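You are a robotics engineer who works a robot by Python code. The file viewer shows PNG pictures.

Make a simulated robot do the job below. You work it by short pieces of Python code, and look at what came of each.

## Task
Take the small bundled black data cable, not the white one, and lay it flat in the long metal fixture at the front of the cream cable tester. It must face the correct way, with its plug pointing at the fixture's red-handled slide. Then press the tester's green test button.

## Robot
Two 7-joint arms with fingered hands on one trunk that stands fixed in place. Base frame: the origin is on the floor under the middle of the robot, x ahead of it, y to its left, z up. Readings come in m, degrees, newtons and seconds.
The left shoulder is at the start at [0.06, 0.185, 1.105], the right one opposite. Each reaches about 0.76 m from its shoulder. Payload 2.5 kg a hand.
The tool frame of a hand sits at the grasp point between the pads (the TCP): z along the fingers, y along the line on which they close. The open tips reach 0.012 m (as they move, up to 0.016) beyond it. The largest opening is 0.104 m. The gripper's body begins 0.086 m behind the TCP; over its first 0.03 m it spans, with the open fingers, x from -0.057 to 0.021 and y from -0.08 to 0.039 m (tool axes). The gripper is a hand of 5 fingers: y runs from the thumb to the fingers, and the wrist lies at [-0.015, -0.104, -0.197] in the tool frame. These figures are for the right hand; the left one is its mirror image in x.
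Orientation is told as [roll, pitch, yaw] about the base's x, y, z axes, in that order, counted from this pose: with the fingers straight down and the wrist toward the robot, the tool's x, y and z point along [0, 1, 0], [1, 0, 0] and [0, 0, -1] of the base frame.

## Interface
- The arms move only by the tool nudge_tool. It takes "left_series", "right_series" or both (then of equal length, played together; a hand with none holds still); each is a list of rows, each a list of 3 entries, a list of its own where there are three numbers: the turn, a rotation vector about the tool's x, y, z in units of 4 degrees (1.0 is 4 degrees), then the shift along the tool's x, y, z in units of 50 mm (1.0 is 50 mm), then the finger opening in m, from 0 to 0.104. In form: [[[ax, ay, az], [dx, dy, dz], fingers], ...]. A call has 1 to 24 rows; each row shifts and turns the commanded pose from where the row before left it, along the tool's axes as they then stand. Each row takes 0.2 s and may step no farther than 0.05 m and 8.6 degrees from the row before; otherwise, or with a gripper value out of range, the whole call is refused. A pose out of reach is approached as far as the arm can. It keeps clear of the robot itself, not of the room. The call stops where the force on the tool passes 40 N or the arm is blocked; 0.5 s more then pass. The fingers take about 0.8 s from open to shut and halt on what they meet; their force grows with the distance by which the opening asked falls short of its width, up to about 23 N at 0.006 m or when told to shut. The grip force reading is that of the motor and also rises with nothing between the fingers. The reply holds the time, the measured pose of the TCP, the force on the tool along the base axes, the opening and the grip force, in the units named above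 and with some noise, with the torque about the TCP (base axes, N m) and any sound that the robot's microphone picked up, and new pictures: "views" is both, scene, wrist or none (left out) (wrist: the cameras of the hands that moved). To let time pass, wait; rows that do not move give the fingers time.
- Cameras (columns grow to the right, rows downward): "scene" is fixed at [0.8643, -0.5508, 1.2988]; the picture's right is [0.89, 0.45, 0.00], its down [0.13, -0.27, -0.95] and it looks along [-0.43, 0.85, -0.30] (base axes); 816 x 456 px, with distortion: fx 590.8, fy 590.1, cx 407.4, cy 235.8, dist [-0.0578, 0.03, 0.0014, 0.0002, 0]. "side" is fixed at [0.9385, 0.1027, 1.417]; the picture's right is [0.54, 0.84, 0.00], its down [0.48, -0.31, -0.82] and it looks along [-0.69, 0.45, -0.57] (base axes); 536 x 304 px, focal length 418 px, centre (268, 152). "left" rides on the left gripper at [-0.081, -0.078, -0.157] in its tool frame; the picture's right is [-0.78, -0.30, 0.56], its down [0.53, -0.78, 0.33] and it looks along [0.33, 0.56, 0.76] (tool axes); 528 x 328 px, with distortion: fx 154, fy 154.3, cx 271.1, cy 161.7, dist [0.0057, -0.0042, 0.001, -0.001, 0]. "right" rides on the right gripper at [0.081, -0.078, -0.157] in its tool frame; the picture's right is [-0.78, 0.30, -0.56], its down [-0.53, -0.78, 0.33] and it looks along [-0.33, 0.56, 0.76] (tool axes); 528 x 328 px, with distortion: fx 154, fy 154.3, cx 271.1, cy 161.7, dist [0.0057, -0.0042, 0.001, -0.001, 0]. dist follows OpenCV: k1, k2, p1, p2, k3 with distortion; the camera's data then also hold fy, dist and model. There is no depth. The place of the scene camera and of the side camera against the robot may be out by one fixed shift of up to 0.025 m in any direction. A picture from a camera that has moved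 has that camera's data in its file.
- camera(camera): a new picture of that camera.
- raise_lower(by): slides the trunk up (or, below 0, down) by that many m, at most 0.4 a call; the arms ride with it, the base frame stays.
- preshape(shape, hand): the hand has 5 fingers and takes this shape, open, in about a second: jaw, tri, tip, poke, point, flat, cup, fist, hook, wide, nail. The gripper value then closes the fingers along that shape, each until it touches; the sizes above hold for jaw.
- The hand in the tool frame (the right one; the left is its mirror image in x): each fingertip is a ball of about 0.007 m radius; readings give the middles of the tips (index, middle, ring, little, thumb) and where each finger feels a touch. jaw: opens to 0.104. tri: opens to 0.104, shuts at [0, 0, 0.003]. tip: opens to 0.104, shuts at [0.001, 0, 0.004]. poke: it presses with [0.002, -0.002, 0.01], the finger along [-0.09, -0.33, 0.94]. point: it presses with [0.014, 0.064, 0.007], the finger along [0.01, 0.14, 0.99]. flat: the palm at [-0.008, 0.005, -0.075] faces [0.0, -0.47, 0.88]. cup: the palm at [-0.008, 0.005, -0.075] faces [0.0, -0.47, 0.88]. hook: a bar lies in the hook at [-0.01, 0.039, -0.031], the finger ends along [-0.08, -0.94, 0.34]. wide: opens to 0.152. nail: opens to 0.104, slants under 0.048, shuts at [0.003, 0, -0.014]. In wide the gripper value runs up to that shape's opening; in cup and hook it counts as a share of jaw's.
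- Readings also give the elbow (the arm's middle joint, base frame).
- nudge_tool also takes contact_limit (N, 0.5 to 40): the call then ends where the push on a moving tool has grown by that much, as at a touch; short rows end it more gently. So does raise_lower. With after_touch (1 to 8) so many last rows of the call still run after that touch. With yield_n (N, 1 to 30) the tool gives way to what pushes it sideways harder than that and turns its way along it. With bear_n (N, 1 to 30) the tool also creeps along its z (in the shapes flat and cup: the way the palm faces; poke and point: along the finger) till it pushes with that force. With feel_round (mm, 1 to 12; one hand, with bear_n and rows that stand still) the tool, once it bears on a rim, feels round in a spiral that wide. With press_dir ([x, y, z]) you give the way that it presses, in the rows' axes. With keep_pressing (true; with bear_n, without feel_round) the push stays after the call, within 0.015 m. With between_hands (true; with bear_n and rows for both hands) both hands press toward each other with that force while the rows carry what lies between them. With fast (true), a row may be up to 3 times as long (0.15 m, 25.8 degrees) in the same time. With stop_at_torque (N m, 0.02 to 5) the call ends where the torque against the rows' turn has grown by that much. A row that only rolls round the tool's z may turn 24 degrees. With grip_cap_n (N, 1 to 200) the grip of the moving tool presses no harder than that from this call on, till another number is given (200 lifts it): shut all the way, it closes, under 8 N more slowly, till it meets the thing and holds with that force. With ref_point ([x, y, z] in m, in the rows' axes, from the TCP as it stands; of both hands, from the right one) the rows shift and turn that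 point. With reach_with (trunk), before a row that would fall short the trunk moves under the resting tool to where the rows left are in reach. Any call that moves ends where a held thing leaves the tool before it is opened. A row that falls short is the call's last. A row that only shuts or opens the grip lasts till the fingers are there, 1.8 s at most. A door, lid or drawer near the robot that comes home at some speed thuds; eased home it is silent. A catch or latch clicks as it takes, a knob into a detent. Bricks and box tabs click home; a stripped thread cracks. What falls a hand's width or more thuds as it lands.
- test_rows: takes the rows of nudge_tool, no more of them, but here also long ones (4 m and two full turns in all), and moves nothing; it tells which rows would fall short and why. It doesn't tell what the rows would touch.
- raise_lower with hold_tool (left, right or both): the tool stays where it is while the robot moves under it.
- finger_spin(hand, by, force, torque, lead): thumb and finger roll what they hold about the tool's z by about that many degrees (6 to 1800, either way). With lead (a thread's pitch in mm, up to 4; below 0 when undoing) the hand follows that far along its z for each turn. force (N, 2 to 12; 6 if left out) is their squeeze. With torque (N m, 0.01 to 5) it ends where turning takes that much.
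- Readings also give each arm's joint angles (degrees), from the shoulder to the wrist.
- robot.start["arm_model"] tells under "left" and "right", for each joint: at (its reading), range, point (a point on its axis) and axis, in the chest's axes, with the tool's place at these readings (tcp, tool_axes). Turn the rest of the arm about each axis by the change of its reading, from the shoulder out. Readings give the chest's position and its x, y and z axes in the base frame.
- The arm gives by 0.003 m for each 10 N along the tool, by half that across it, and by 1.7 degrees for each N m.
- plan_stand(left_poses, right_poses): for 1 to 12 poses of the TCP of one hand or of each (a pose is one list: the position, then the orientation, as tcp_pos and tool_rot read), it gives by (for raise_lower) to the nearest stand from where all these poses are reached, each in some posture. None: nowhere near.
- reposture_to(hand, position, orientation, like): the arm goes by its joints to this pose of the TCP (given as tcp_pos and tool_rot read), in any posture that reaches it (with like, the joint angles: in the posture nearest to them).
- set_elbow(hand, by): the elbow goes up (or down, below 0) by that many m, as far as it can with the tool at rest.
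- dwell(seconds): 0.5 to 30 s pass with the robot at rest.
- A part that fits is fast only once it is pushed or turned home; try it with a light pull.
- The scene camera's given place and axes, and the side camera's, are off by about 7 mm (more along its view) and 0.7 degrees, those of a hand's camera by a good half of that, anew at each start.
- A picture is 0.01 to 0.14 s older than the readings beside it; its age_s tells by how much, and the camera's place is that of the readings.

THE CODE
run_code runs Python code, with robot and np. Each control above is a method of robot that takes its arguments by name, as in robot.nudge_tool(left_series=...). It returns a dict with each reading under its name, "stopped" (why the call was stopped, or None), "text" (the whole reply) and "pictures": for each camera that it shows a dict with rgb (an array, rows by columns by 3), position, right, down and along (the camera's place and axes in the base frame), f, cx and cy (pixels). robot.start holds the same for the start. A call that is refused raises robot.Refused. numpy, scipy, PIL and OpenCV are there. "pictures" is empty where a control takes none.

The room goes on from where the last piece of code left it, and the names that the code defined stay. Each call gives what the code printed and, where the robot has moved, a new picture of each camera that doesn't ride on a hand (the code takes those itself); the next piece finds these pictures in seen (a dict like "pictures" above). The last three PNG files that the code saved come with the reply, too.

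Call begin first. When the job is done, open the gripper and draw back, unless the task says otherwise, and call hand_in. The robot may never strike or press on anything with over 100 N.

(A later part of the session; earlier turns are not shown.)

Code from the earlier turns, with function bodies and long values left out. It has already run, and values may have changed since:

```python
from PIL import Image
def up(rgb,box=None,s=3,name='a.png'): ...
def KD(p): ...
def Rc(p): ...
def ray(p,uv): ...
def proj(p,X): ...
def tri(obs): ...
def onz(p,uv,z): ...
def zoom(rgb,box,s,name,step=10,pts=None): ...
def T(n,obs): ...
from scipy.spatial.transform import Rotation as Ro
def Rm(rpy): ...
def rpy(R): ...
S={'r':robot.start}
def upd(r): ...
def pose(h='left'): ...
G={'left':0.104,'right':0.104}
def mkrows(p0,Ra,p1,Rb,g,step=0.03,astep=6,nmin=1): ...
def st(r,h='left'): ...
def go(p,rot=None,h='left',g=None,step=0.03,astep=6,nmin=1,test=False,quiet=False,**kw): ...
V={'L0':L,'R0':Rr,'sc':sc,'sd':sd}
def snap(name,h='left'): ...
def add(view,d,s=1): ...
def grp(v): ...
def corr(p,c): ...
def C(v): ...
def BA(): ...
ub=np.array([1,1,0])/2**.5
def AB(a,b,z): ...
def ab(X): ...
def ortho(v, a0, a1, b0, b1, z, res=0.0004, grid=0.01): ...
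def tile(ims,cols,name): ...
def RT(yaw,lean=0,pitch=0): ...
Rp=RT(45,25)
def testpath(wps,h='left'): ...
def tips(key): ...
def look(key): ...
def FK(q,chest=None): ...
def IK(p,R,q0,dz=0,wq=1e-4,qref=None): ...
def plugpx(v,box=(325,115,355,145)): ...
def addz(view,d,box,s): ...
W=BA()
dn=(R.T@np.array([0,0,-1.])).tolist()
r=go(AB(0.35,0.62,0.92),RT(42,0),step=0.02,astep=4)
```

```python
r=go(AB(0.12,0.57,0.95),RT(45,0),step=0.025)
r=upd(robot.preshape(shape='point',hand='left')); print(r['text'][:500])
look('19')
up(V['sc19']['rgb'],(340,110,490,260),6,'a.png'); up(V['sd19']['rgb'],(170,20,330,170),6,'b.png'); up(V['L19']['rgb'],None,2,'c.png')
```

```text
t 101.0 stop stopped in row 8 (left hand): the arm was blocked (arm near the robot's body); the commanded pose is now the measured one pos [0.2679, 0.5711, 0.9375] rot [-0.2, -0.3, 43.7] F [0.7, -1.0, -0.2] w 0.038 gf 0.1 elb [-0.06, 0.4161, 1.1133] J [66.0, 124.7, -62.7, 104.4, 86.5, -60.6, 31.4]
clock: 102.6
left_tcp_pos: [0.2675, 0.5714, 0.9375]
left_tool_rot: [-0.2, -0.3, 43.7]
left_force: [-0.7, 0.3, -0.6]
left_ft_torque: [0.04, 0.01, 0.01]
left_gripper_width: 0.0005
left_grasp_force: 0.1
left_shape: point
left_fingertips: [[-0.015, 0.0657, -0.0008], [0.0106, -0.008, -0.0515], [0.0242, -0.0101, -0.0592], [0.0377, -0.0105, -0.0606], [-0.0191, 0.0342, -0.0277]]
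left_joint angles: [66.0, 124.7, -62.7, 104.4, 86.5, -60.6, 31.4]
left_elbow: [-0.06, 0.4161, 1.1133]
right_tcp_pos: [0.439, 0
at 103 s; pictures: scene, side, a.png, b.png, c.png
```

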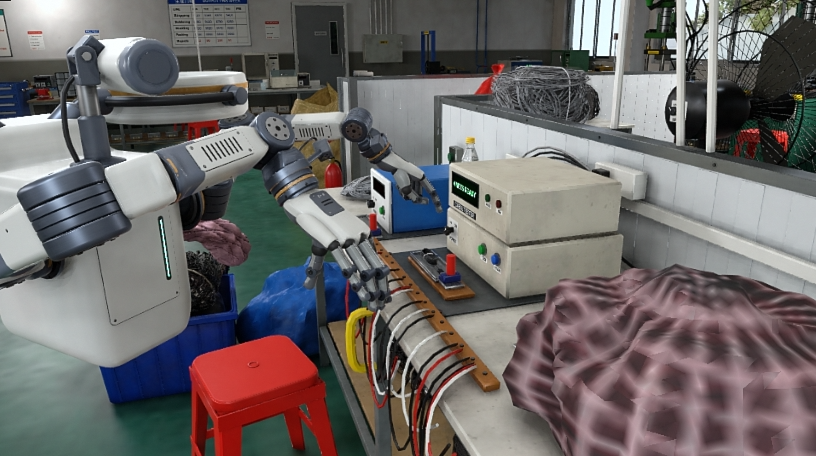

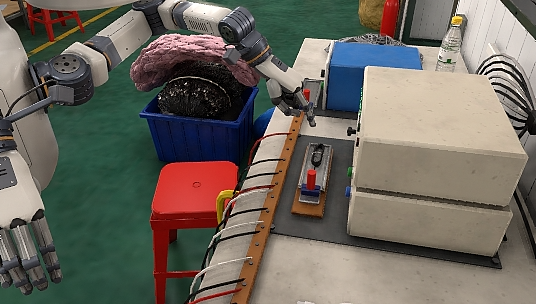

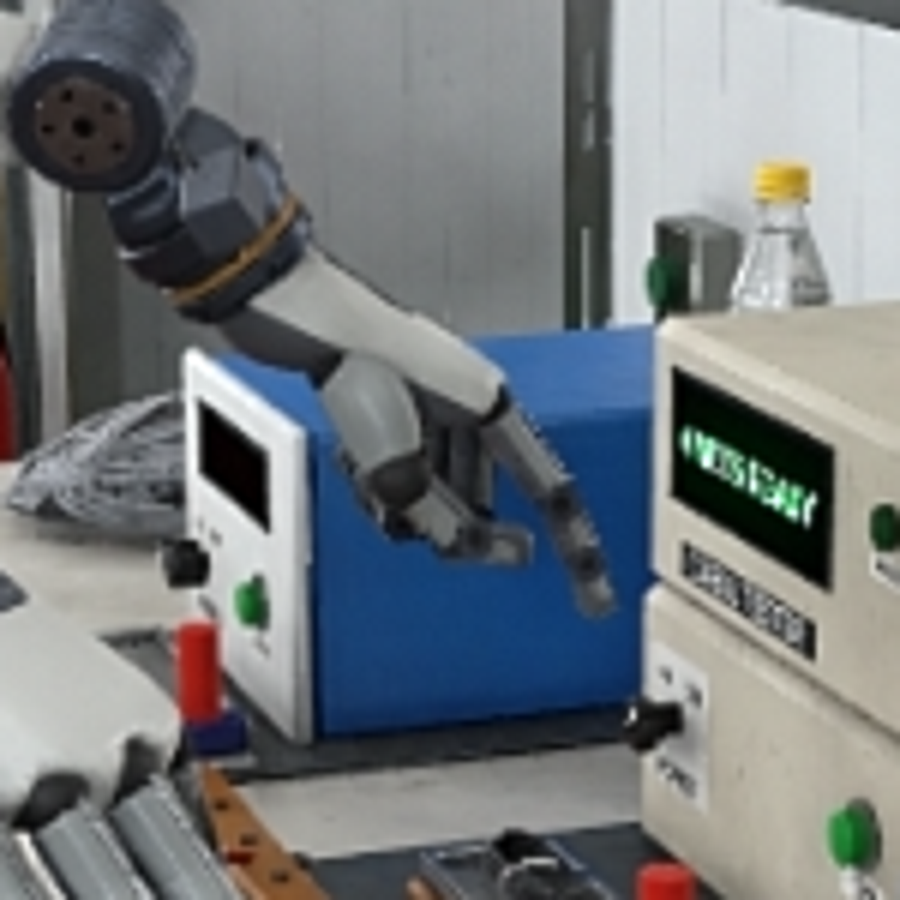

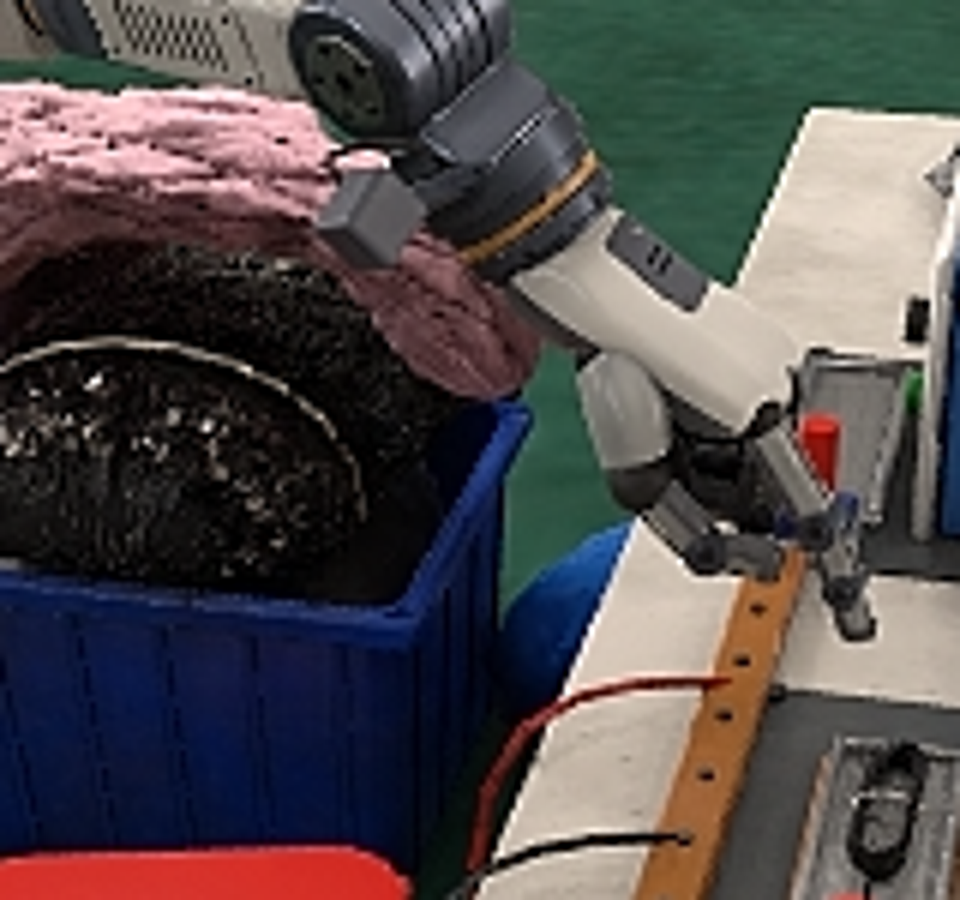

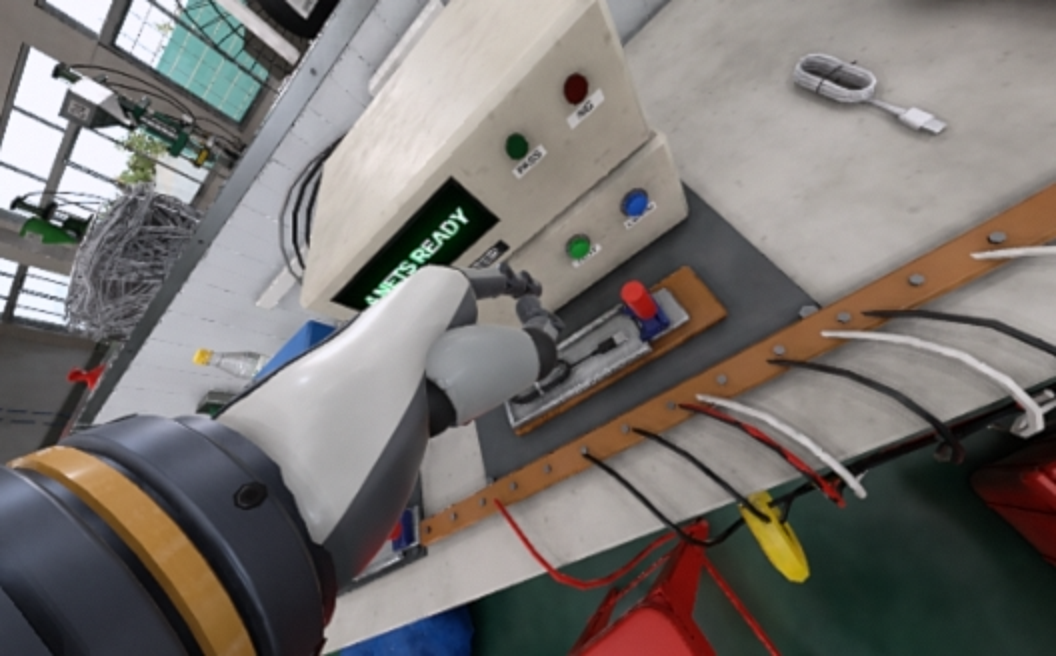

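```python
Rb=RT(20,0,0)@Ro.from_euler('x',-30,degrees=True).as_matrix()
print('z axis',ab(Rb[:,2]),'rpy',rpy(Rb))
tipT=np.array([-0.015,0.0657,-0.0008])
def tcp_for(tip,R): return tip-R@tipT
btn=AB(0.168,0.745,0.850)
for nm,x in dict(thumbtip=(-0.019,0.034,-0.028),IP=(-0.017,0.008,-0.027),MCP=(-0.02,-0.02,-0.05),lilPIP=(0.045,0.035,-0.035),wrist=(0.015,-0.104,-0.197),cam=(-0.081,-0.078,-0.157)).items():
    print(nm,ab(tcp_for(btn,Rb)+Rb@np.array(x)))
for dz in [0,0.05,0.1]:
    for nm,(p,R) in dict(here=pose(),pre=(tcp_for(AB(0.19,0.70,0.92),Rb),Rb),press=(tcp_for(btn,Rb),Rb)).items():
        s,e,pts=IK(p,R,np.array([10,65,20,95,60,-70,0.]),dz); print(dz,nm,s.round(0),round(e,4),'elb',pts[3].round(3),ab(pts[3]))
```

```text
z axis [-0.2113  0.4532 -0.866 ] rpy [ 1.59027734e-15 -3.00000000e+01  2.00000000e+01]
thumbtip [0.1817 0.7061 0.8577]
IP [0.1928 0.687  0.8438]
MCP [0.2052 0.6533 0.8498]
lilPIP [0.2408 0.7308 0.8643]
wrist [0.2988 0.5356 0.9351]
cam [0.1938 0.5335 0.9134]
0 here [  -2.   57.   65.  104.   41. -112.    7.] 0.0 elb [0.065 0.422 0.917] [0.2527 0.3445 0.9173]
0 pre [-11.  41.  76.  93.  66. -73. -34.] 0.0 elb [0.029 0.377 0.859] [0.2458 0.2873 0.8594]
0 press [-10.  42.  63.  79.  70. -56. -41.] 0.0 elb [0.035 0.378 0.859] [0.2421 0.2922 0.8593]
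0.05 here [  -9.   50.   66.  107.   40. -104.    7.] 0.0 elb [0.043 0.404 0.939] [0.2552 0.316  0.9394]
0.05 pre [-14.  36.  73.  90.  70. -65. -40.] 0.0 elb [0.015 0.361 0.897] [0.2447 0.2654 0.8969]
0.05 press [-10.  39.  60.  73.  75. -50. -50.] 0.0 elb [0.035 0.368 0.899] [0.235  0.2849 0.8994]
0.1 here [-15.  44.  64. 107.  40. -95.   7.] 0.0 elb [0.02  0.385 0.97 ] [0.258  0.2869 0.97  ]
0.1 pre [-16.  33.  70.  85.  74. -58. -48.] 0.0 elb [0.007 0.348 0.938] [0.2408 0.2512 0.9381]
0.1 press [ -7.  36.  58.  65.  79. -47. -62.] 0.0 elb [0.046 0.359 0.941] [0.2216 0.2862 0.9409]
at 103 s; pictures: none, as the robot has not moved
```

```python
r=upd(robot.raise_lower(by=0.05)); st(r)
r=upd(robot.set_elbow(hand='left',by=-0.15)); st(r)
G['left']=0.0
pre=tcp_for(AB(0.20,0.68,0.93),Rb)
testpath([(pre,Rb),(tcp_for(AB(0.175,0.722,0.865),Rb),Rb),(tcp_for(btn+0.008*ub,Rb),Rb)])
```

```text
t 103.8 stop None pos [0.2667, 0.5712, 0.9862] rot [-0.2, -0.2, 43.7] F [0.3, 0.2, 0.2] w 0.0005 gf 0.1 elb [-0.0614, 0.4157, 1.1631] J [66.2, 124.7, -62.7, 104.4, 86.5, -60.8, 31.3]
t 106.2 stop None pos [0.2666, 0.5711, 0.9864] rot [-0.2, -0.2, 43.7] F [0.7, -0.4, -0.4] w 0.0005 gf 0.0 elb [-0.0037, 0.4374, 1.0129] J [141.7, 117.2, -98.4, 104.4, 58.8, -97.5, 19.8]
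5
every row is in reach
left fingertips at the last pose, as now bent (base frame): [[0.411, 0.652, 0.85], [0.319, 0.644, 0.864], [0.31, 0.656, 0.868], [0.303, 0.667, 0.871], [0.374, 0.634, 0.857]]
at 106 s; pictures: scene, side
```

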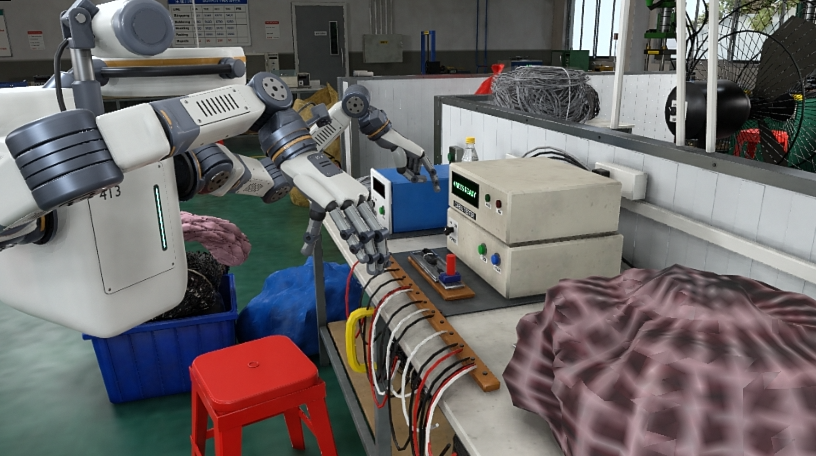

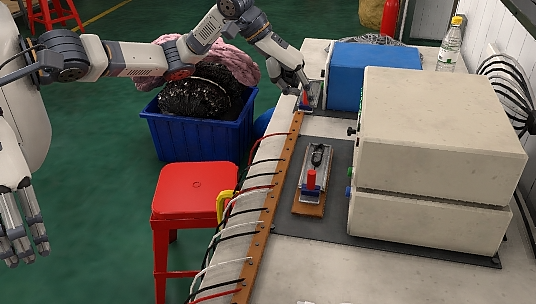

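```python
q=np.array(S['r']['left_joint angles'])
tgtp=AB(0.16,0.55,1.0); tgtR=RT(30,0)
for q0 in [np.array([0,70,30,110,60,-90,10.]),np.array([-20,62,60,110,60,-90,10.])]:
    s,e,pts=IK(tgtp,tgtR,q0); print(s.round(0),e,pts[3].round(3))
    for k in np.linspace(0,1,9): p,R,pts=FK(q+(s-q)*k); print(ab(p),rpy(R).round(0),'tip',ab(p+R@tipT),'elb',pts[3].round(2))
```

```text
[ -13.   59.   69.  115.   59. -113.   13.] 2.1943704574388596e-06 [0.041 0.426 0.979]
[0.2152 0.592  0.9882] [-0. -0. 44.] tip [0.1987 0.6573 0.9894] elb [-0.    0.43  1.01]
[0.2264 0.5939 1.0618] [10. -7. 42.] tip [0.2083 0.6586 1.0676] elb [-0.    0.44  1.06]
[0.195  0.597  1.1178] [ 17. -11.  36.] tip [0.1705 0.6591 1.1267] elb [0.02 0.45 1.1 ]
[0.1435 0.5977 1.1443] [ 22. -13.  28.] tip [0.1107 0.6557 1.1542] elb [0.05 0.45 1.12]
[0.0948 0.5945 1.1423] [ 22. -12.  20.] tip [0.0548 0.6479 1.1517] elb [0.08 0.45 1.11]
[0.0657 0.5888 1.119 ] [ 17. -11.  16.] tip [0.0215 0.6389 1.1275] elb [0.1  0.45 1.09]
[0.0654 0.582  1.0822] [11. -8. 16.] tip [0.0209 0.6321 1.0895] elb [0.11 0.45 1.05]
[0.0973 0.5716 1.0391] [ 4. -4. 21.] tip [0.0569 0.6253 1.0441] elb [0.08 0.44 1.01]
[0.16 0.55 1.  ] [ 0.  0. 30.] tip [0.1285 0.6096 1.0008] elb [0.04 0.43 0.98]
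[ -20.   61.   73.  115.   62. -109.   15.] 7.457012679519215e-07 [0.025 0.429 0.988]
[0.2152 0.592  0.9882] [-0. -0. 44.] tip [0.1987 0.6573 0.9894] elb [-0.    0.43  1.01]
[0.226  0.594  1.0609] [ 9. -6. 42.] tip [0.2079 0.6587 1.0666] elb [-0.01  0.44  1.06]
[0.1927 0.5977 1.1153] [ 17. -11.  36.] tip [0.1679 0.6597 1.1241] elb [0.01 0.45 1.1 ]
[0.1388 0.5988 1.1393] [ 21. -12.  27.] tip [0.1053 0.6566 1.1488] elb [0.05 0.45 1.12]
[0.0884 0.5953 1.1344] [ 21. -12.  20.] tip [0.0476 0.6482 1.1432] elb [0.08 0.45 1.11]
[0.0591 0.5888 1.1092] [ 16. -10.  15.] tip [0.0142 0.6384 1.117 ] elb [0.1  0.45 1.09]
[0.0601 0.5812 1.0724] [ 9. -7. 16.] tip [0.0152 0.6309 1.0791] elb [0.1  0.45 1.05]
[0.0946 0.5705 1.0323] [ 3. -4. 21.] tip [0.054  0.6242 1.0367] elb [0.07 0.44 1.01]
[0.16 0.55 1.  ] [ 0. -0. 30.] tip [0.1285 0.6096 1.0008] elb [0.03 0.43 0.99]
at 106 s; pictures: none, as the robot has not moved
```

```python
try:
    r=upd(robot.reposture_to(hand='left',position=tgtp.tolist(),orientation=[0,0,30],like=s.tolist())); st(r)
except robot.Refused as e: print('refused',e)
if S['r']['left_joint angles'][0]<90 and not S['r']['stopped']:
    r=go(pre,Rb,step=0.02,astep=4); p,R=pose(); print('tip',ab(p+R@tipT))
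look('20')
```

```text
t 112.4 stop None pos [0.2752, 0.5015, 1.0003] rot [-0.1, -0.3, 29.9] F [-0.4, 0.2, 0.2] w 0.0005 gf 0.1 elb [0.0022, 0.4338, 1.0054] J [-34.4, 61.8, 81.1, 115.5, 67.3, -102.6, 18.0]
t 114.5 stop None pos [0.2808, 0.6189, 0.8948] rot [-0.1, -29.9, 20.4] F [0.4, -1.0, 0.6] w 0.0005 gf 0.1 elb [-0.0238, 0.3596, 0.9105] J [-25.5, 36.5, 75.5, 93.5, 76.4, -61.0, -36.6]
tip [0.2019 0.6814 0.9283]
at 114 s; pictures: scene, side
```

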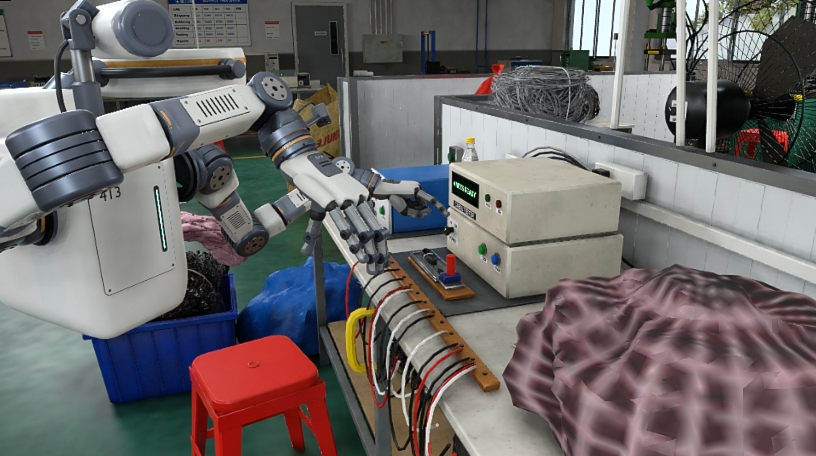

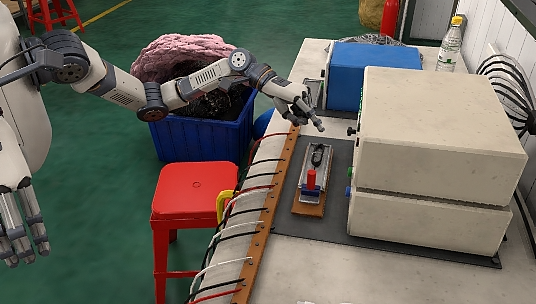

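```python
def tipnow():
    p,R=pose(); return ab(p+R@np.array(S['r']['left_fingertips'][0]))
r=go(tcp_for(AB(0.178,0.724,0.89),Rb),Rb,step=0.012,contact_limit=4); print(tipnow())
if not r['stopped']:
    r=go(tcp_for(AB(0.169,0.729,0.851),Rb),Rb,step=0.006,contact_limit=3)
r=upd(robot.dwell(seconds=0.5)); print(tipnow(), r['left_fingertips'])
look('21'); t=tips('21')
zoom(V['L21']['rgb'],(200,80,360,220),7,'a.png',pts=np.r_[proj(C('L21'),t[:1]),proj(C('L21'),W['green'])])
zoom(V['sd21']['rgb'],(260,120,380,220),8,'b.png',pts=np.r_[proj(C('sd21'),t[:1]),proj(C('sd21'),W['green'])])
zoom(V['sc21']['rgb'],(410,200,520,300),8,'c.png',pts=np.r_[proj(C('sc21'),t[:1]),proj(C('sc21'),W['green'])])
```

```text
t 117.5 stop None pos [0.3293, 0.6313, 0.8582] rot [0.0, -29.8, 20.0] F [-0.6, -0.2, 0.2] w 0.0005 gf 0.0 elb [0.0072, 0.3731, 0.9071] J [-17.9, 39.6, 64.5, 83.4, 74.4, -53.8, -41.0]
[0.1778 0.723  0.8896]
t 119.5 stop None pos [0.3371, 0.6298, 0.8151] rot [0.0, -29.8, 20.0] F [-0.4, 0.3, -0.4] w 0.0005 gf 0.1 elb [0.0174, 0.3608, 0.8969] J [-14.7, 36.9, 60.6, 78.1, 75.7, -49.8, -48.1]
[0.1712 0.7273 0.8469] [[-0.0139, 0.0631, -0.0001], [0.0097, -0.007, -0.0565], [0.0246, -0.0095, -0.0626], [0.0369, -0.01, -0.0668], [-0.0175, 0.031, -0.0269]]
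at 120 s; pictures: scene, side, a.png, b.png, c.png
```

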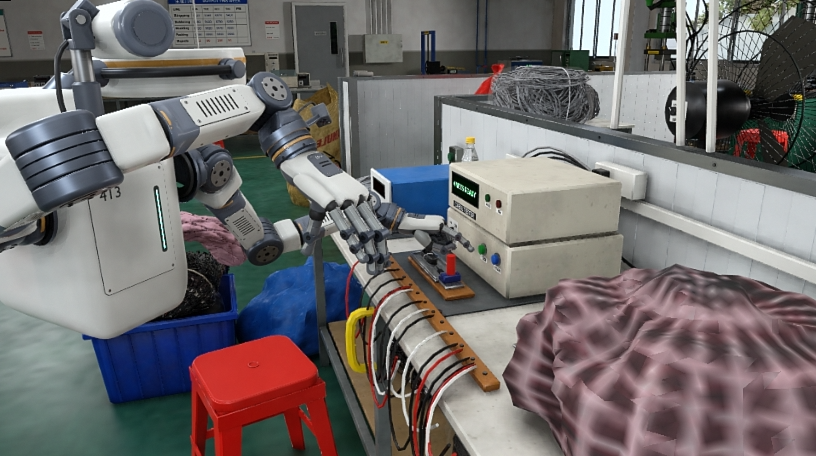

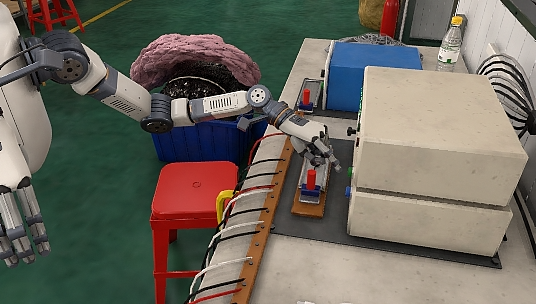

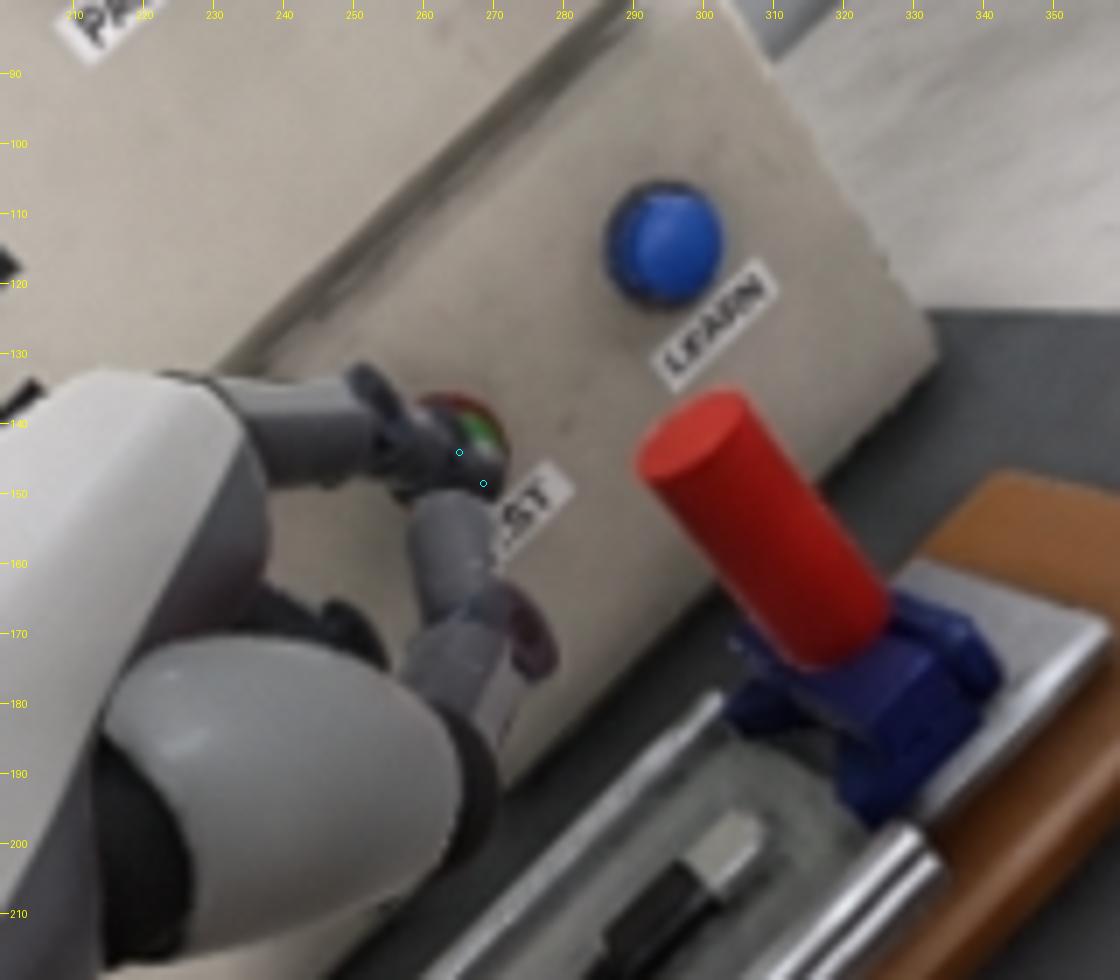

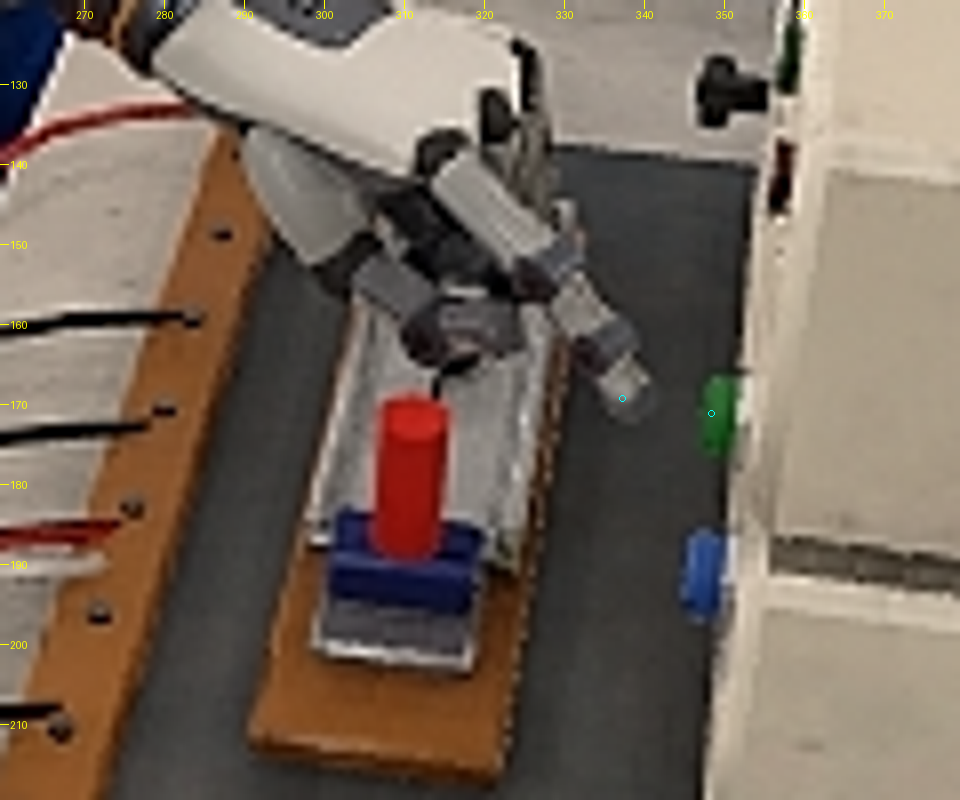

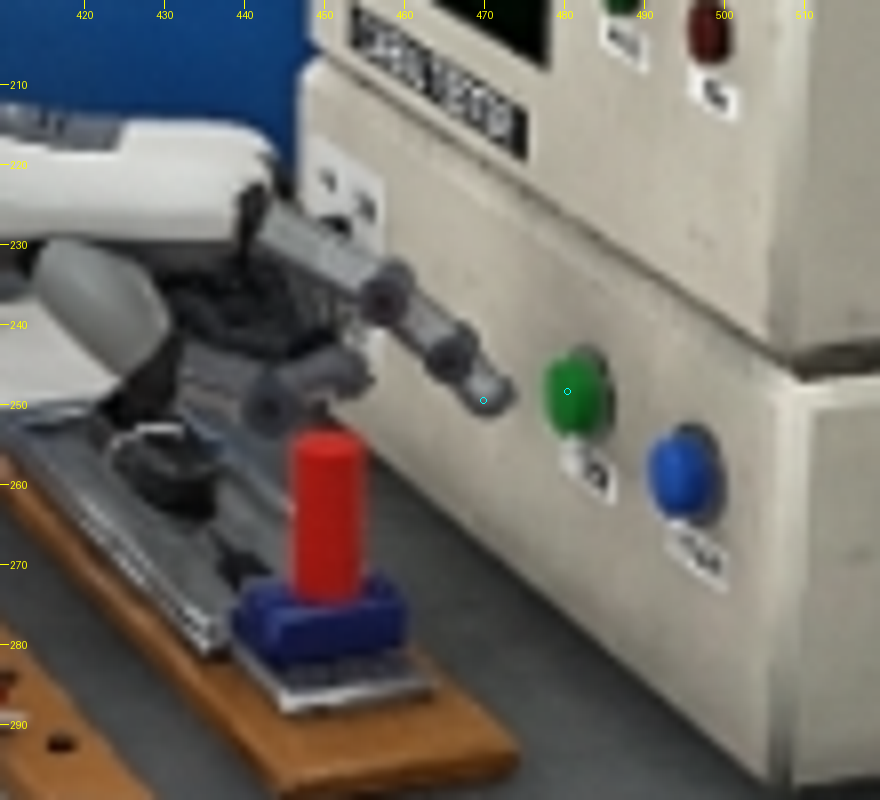

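```python
p,R=pose()
r=go(p+AB(-0.0025,0.010,0.001),Rb,step=0.003,contact_limit=3); print(tipnow())
p,R=pose()
r=go(p+AB(0,0.018,0),Rb,step=0.001,contact_limit=7); print(tipnow()); print(r['text'])
look('22')
up(V['sc22']['rgb'],(410,160,540,300),7,'a.png'); up(V['L22']['rgb'],None,2,'b.png')
```

```text
t 121.2 stop None pos [0.3454, 0.634, 0.8175] rot [0.1, -30.2, 19.9] F [0.0, 0.0, -0.8] w 0.0005 gf 0.1 elb [0.0255, 0.3638, 0.898] J [-13.0, 38.1, 59.6, 75.9, 76.0, -49.2, -49.2]
[0.1684 0.736  0.8493]
t 124.5 stop stopped in row 14 (left hand): the force on the tool changed by as much as was asked; the commanded pose now lies on the row's line, as far along as the tool got pos [0.3506, 0.6401, 0.8193] rot [0.4, -30.3, 19.1] F [-3.0, -3.8, -0.3] w 0.0005 gf 0.0 elb [0.0329, 0.3719, 0.9039] J [-11.3, 39.9, 58.6, 72.7, 76.9, -49.5, -51.0]
[0.1691 0.7427 0.8503]
clock: 124.5
left_tcp_pos: [0.3506, 0.6401, 0.8193]
left_tool_rot: [0.4, -30.3, 19.1]
left_force: [-3.0, -3.8, -0.3]
left_ft_torque: [0.12, -0.11, -0.08]
left_gripper_width: 0.0005
left_grasp_force: 0.0
left_shape: point
left_fingertips: [[-0.0136, 0.0618, 0.0001], [0.0097, -0.007, -0.0565], [0.0246, -0.0095, -0.0626], [0.0369, -0.01, -0.0668], [-0.0175, 0.031, -0.0269]]
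left_touch: [[-0.0103, 0.0682, 0.0058], -, -, -, -]
left_joint angles: [-11.3, 39.9, 58.6, 72.7, 76.9, -49.5, -51.0]
left_elbow: [0.0329, 0.3719, 0.9039]
right_tcp_pos: [0.4392, 0.0545, 1.0297]
right_tool_rot: [0.0, -0.1, 0.1]
right_force: [-0.4, -0.5, -0.2]
right_ft_torque: [-0.01, -0.02, 0.01]
right_gripper_width: 0.104
right_grasp_force: 0.1
right_shape: jaw
right_fingertips: [[0.0054, 0.0578, 0.0031], [-0.0108, 0.0588, 0.0039], [-0.0275, 0.059, -0.0001], [-0.042, 0.0565, -0.0185], [-0.0004, -0.0597, 0.0019]]
right_joint angles: [110.8, 11.0, -85.2, 97.9, -105.5, 93.7, -94.3]
right_elbow: [0.3115, -0.2175, 1.1961]
left joints allow a turn about the tool's z of: [50.0, -180.0]
trunk travel left (down, up): [-0.492, 0.448]
chest position: [-0.0001, 0.0003, 1.0975]
chest axes: [[1.0, 0.0, 0.0004], [0.0, 1.0, 0.0003], [-0.0004, -0.0003, 1.0]]
heard: click
stops so far: 1
stopped in row 14 (left hand): the force on the tool changed by as much as was asked; the commanded pose now lies on the row's line, as far along as the tool got
at 124 s; pictures: scene, side, a.png, b.png
```

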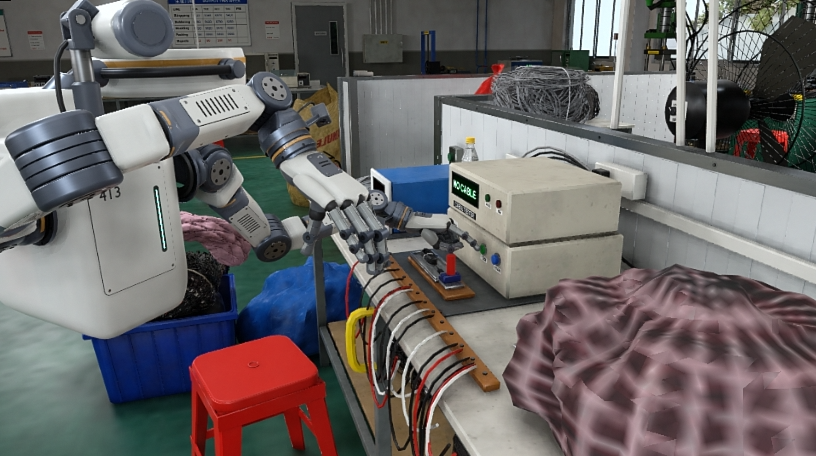

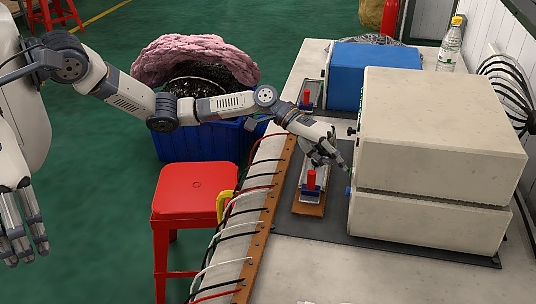

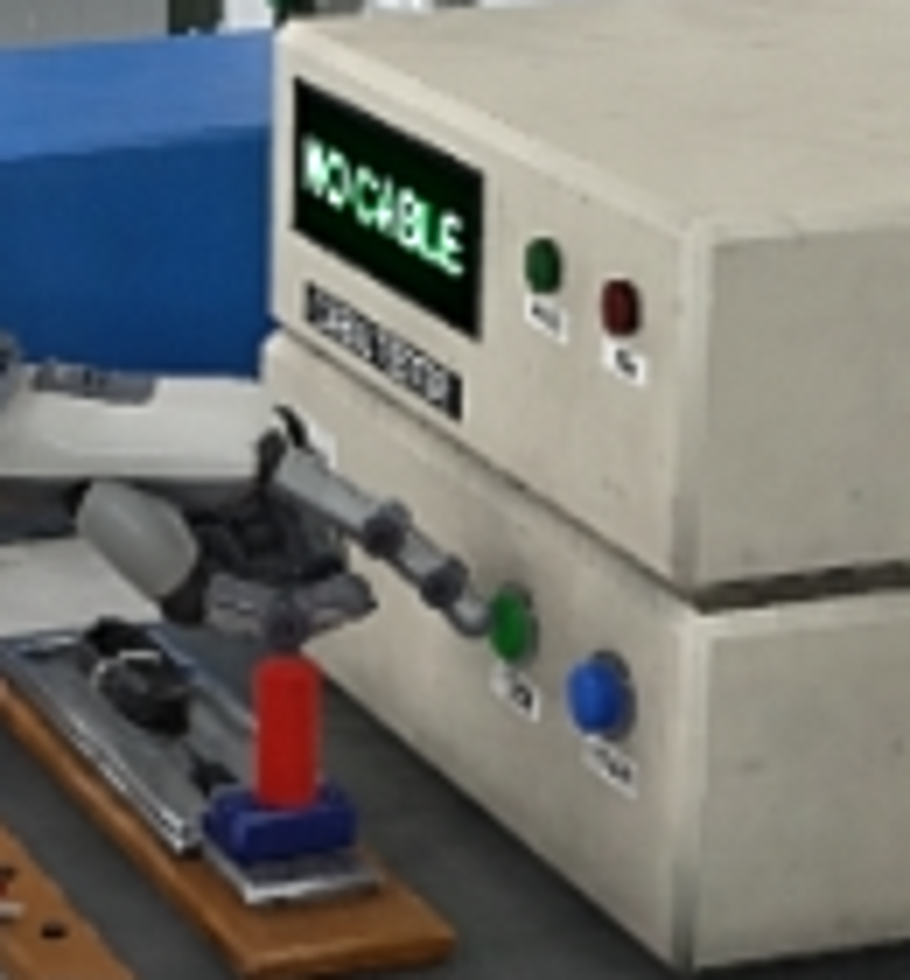

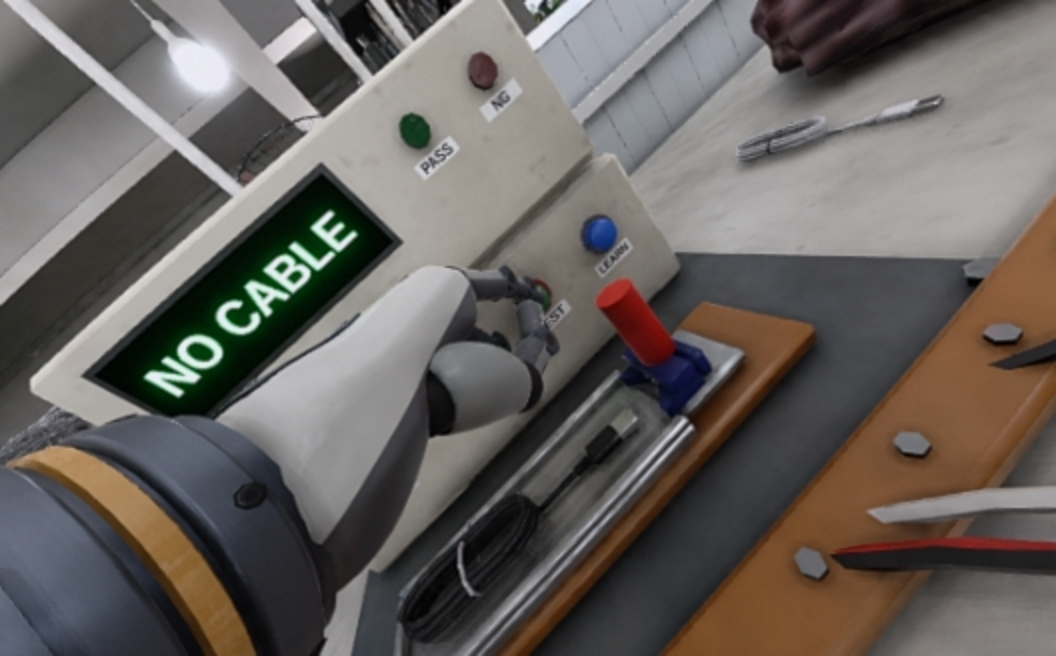

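```python
p,R=pose()
r=go(p+AB(0.002,-0.016,0.001),Rb,step=0.006); print([l for l in r['text'].split('\n') if 'heard' in l])
r=go(tcp_for(AB(0.19,0.715,0.90),Rb),Rb,step=0.015)
r=go(tcp_for(AB(0.24,0.66,0.93),Rb),Rb,step=0.02)
r=upd(robot.dwell(seconds=3)); print([l for l in r['text'].split('\n') if 'heard' in l])
look('23')
up(V['L23']['rgb'],None,3,'a.png')
tile([ortho(v,0.10,0.38,0.625,0.715,z,0.00035) for z in (0.790,0.800) for v in ['L21','L18','L23','sd23']],2,'b.png')
```

```text
t 125.5 stop None pos [0.3382, 0.6311, 0.8183] rot [-0.3, -29.7, 20.6] F [-0.1, -0.7, 0.8] w 0.0958 gf 0.1 elb [0.0187, 0.3642, 0.8997] J [-14.5, 37.4, 60.6, 78.0, 75.2, -49.8, -47.1]
[]
t 126.9 stop None pos [0.3137, 0.6351, 0.8677] rot [0.3, -29.9, 19.9] F [-0.8, 0.7, -0.2] w 0.0958 gf 0.1 elb [-0.0027, 0.3712, 0.9097] J [-19.8, 39.5, 67.9, 84.3, 75.8, -55.8, -41.6]
t 128.4 stop None pos [0.2394, 0.6317, 0.8957] rot [-0.3, -30.3, 20.2] F [-0.3, 0.2, -0.6] w 0.0958 gf 0.1 elb [-0.0364, 0.3583, 0.9129] J [-28.2, 35.4, 82.7, 89.6, 82.2, -65.5, -43.9]
[]
at 131 s; pictures: scene, side, a.png, b.png
```

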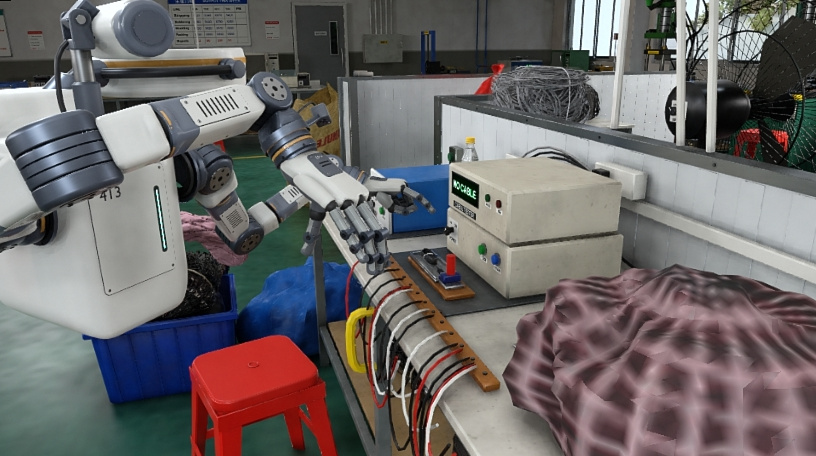

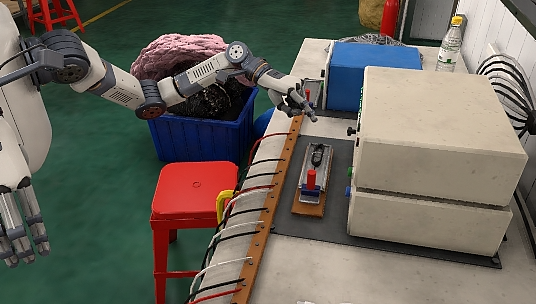

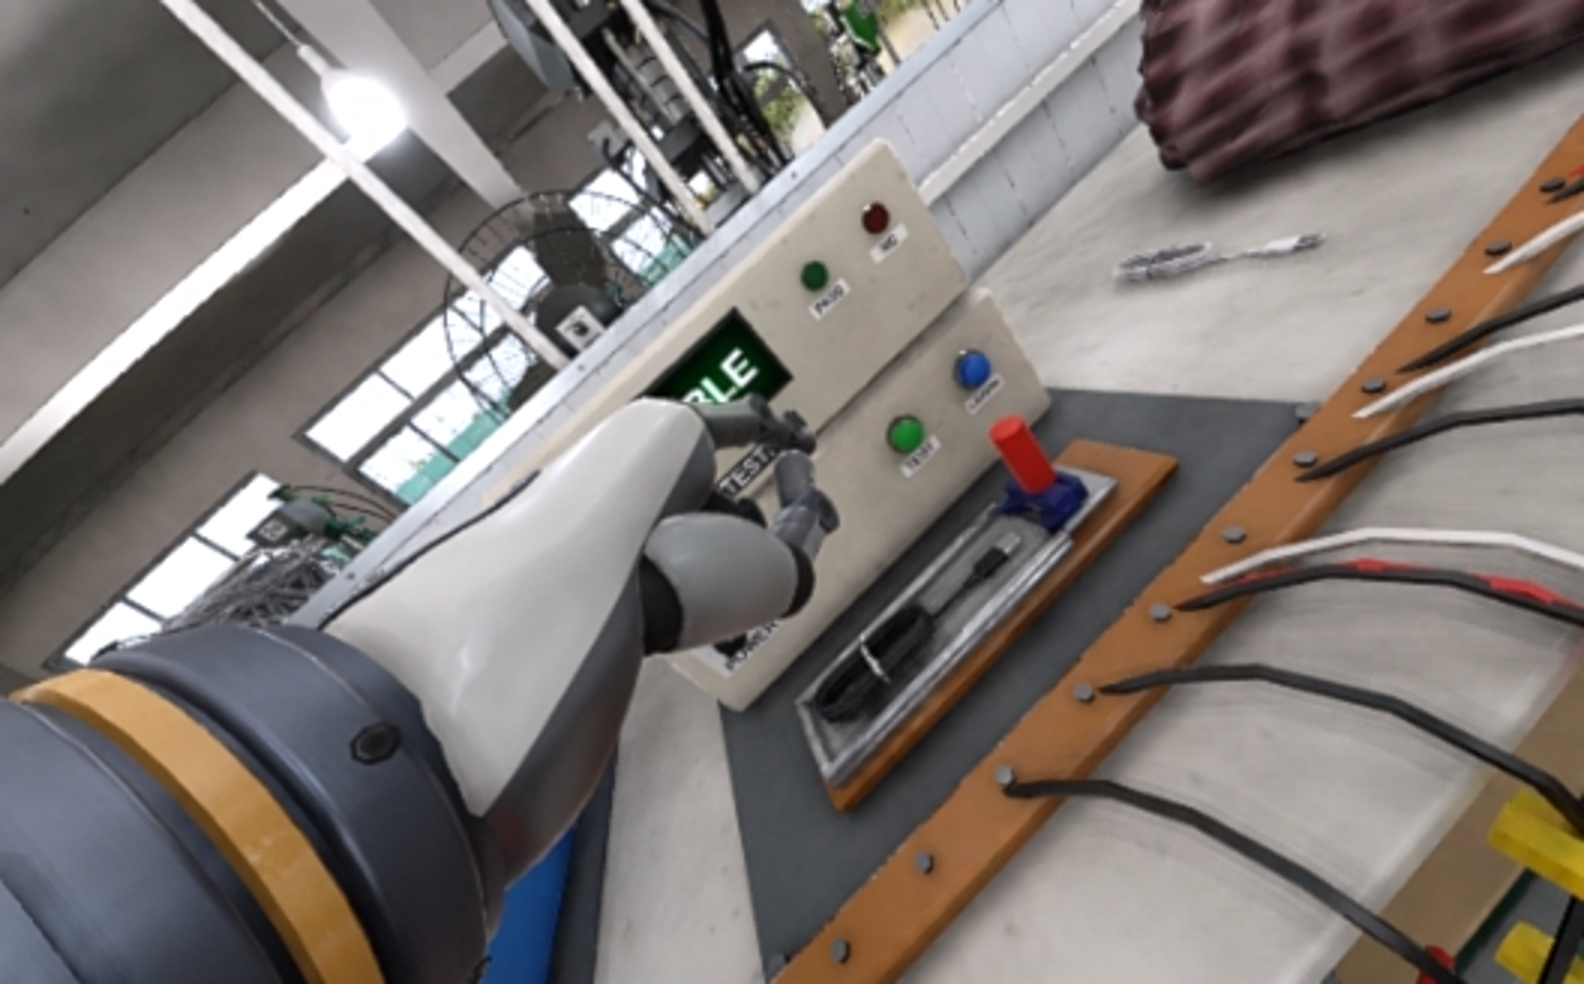

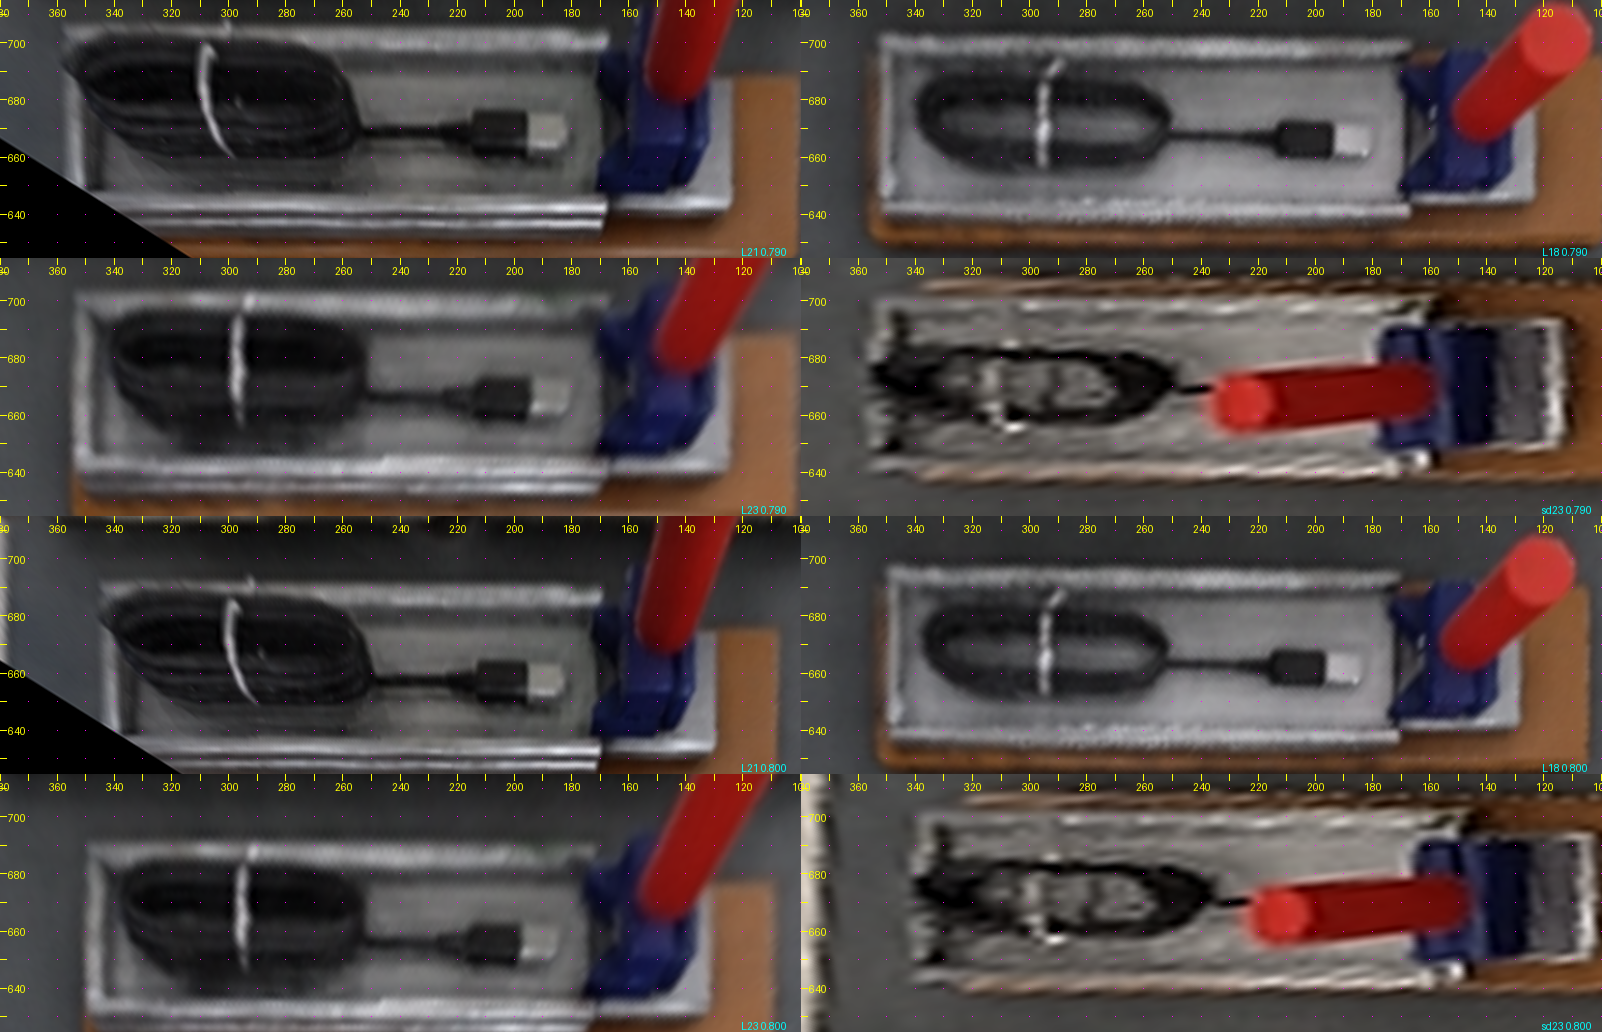

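```python
r=go(AB(0.17,0.55,0.99),RT(20,0),step=0.02,astep=4)
r=go([0.33,0.42,1.03],RT(5,0),step=0.025)
r=upd(robot.preshape(shape='jaw',hand='left')); G['left']=0.104
r=upd(robot.nudge_tool(left_series=[[[0,0,0],[0,0,0],0.104]]*2,grip_cap_n=200))
r=upd(robot.dwell(seconds=2)); st(r)
look('24')
up(V['L24']['rgb'],None,3,'a.png')
tile([Image.fromarray(V[k]['rgb']).crop((360,130,640,400)).resize((840,810),Image.BICUBIC) for k in ['sc','sc24']],2,'b.png')
print('white plug predicted px',proj(C('L24'),W['wplug'])*3+1)
```

```text
t 133.3 stop None pos [0.2671, 0.5084, 0.9901] rot [0.2, -0.3, 20.3] F [-0.1, -0.1, 0.0] w 0.0958 gf 0.1 elb [-0.0185, 0.4293, 1.0092] J [-41.9, 59.8, 86.3, 112.0, 74.5, -97.1, 6.3]
t 134.8 stop None pos [0.3306, 0.4204, 1.029] rot [-0.2, 0.2, 4.8] F [-0.2, 0.1, -0.3] w 0.0958 gf 0.1 elb [0.0272, 0.4493, 1.0569] J [-40.8, 74.9, 81.1, 114.6, 85.8, -94.7, 13.5]
t 138.4 stop None pos [0.3295, 0.4205, 1.0287] rot [-0.2, 0.1, 4.9] F [1.4, -0.1, -0.6] w 0.0977 gf 0.0 elb [0.0291, 0.4493, 1.0549] J [-40.8, 74.7, 81.2, 114.7, 85.8, -94.7, 13.5]
white plug predicted px [[916.70289497 402.2546374 ]]
at 139 s; pictures: scene, side, a.png, b.png
```

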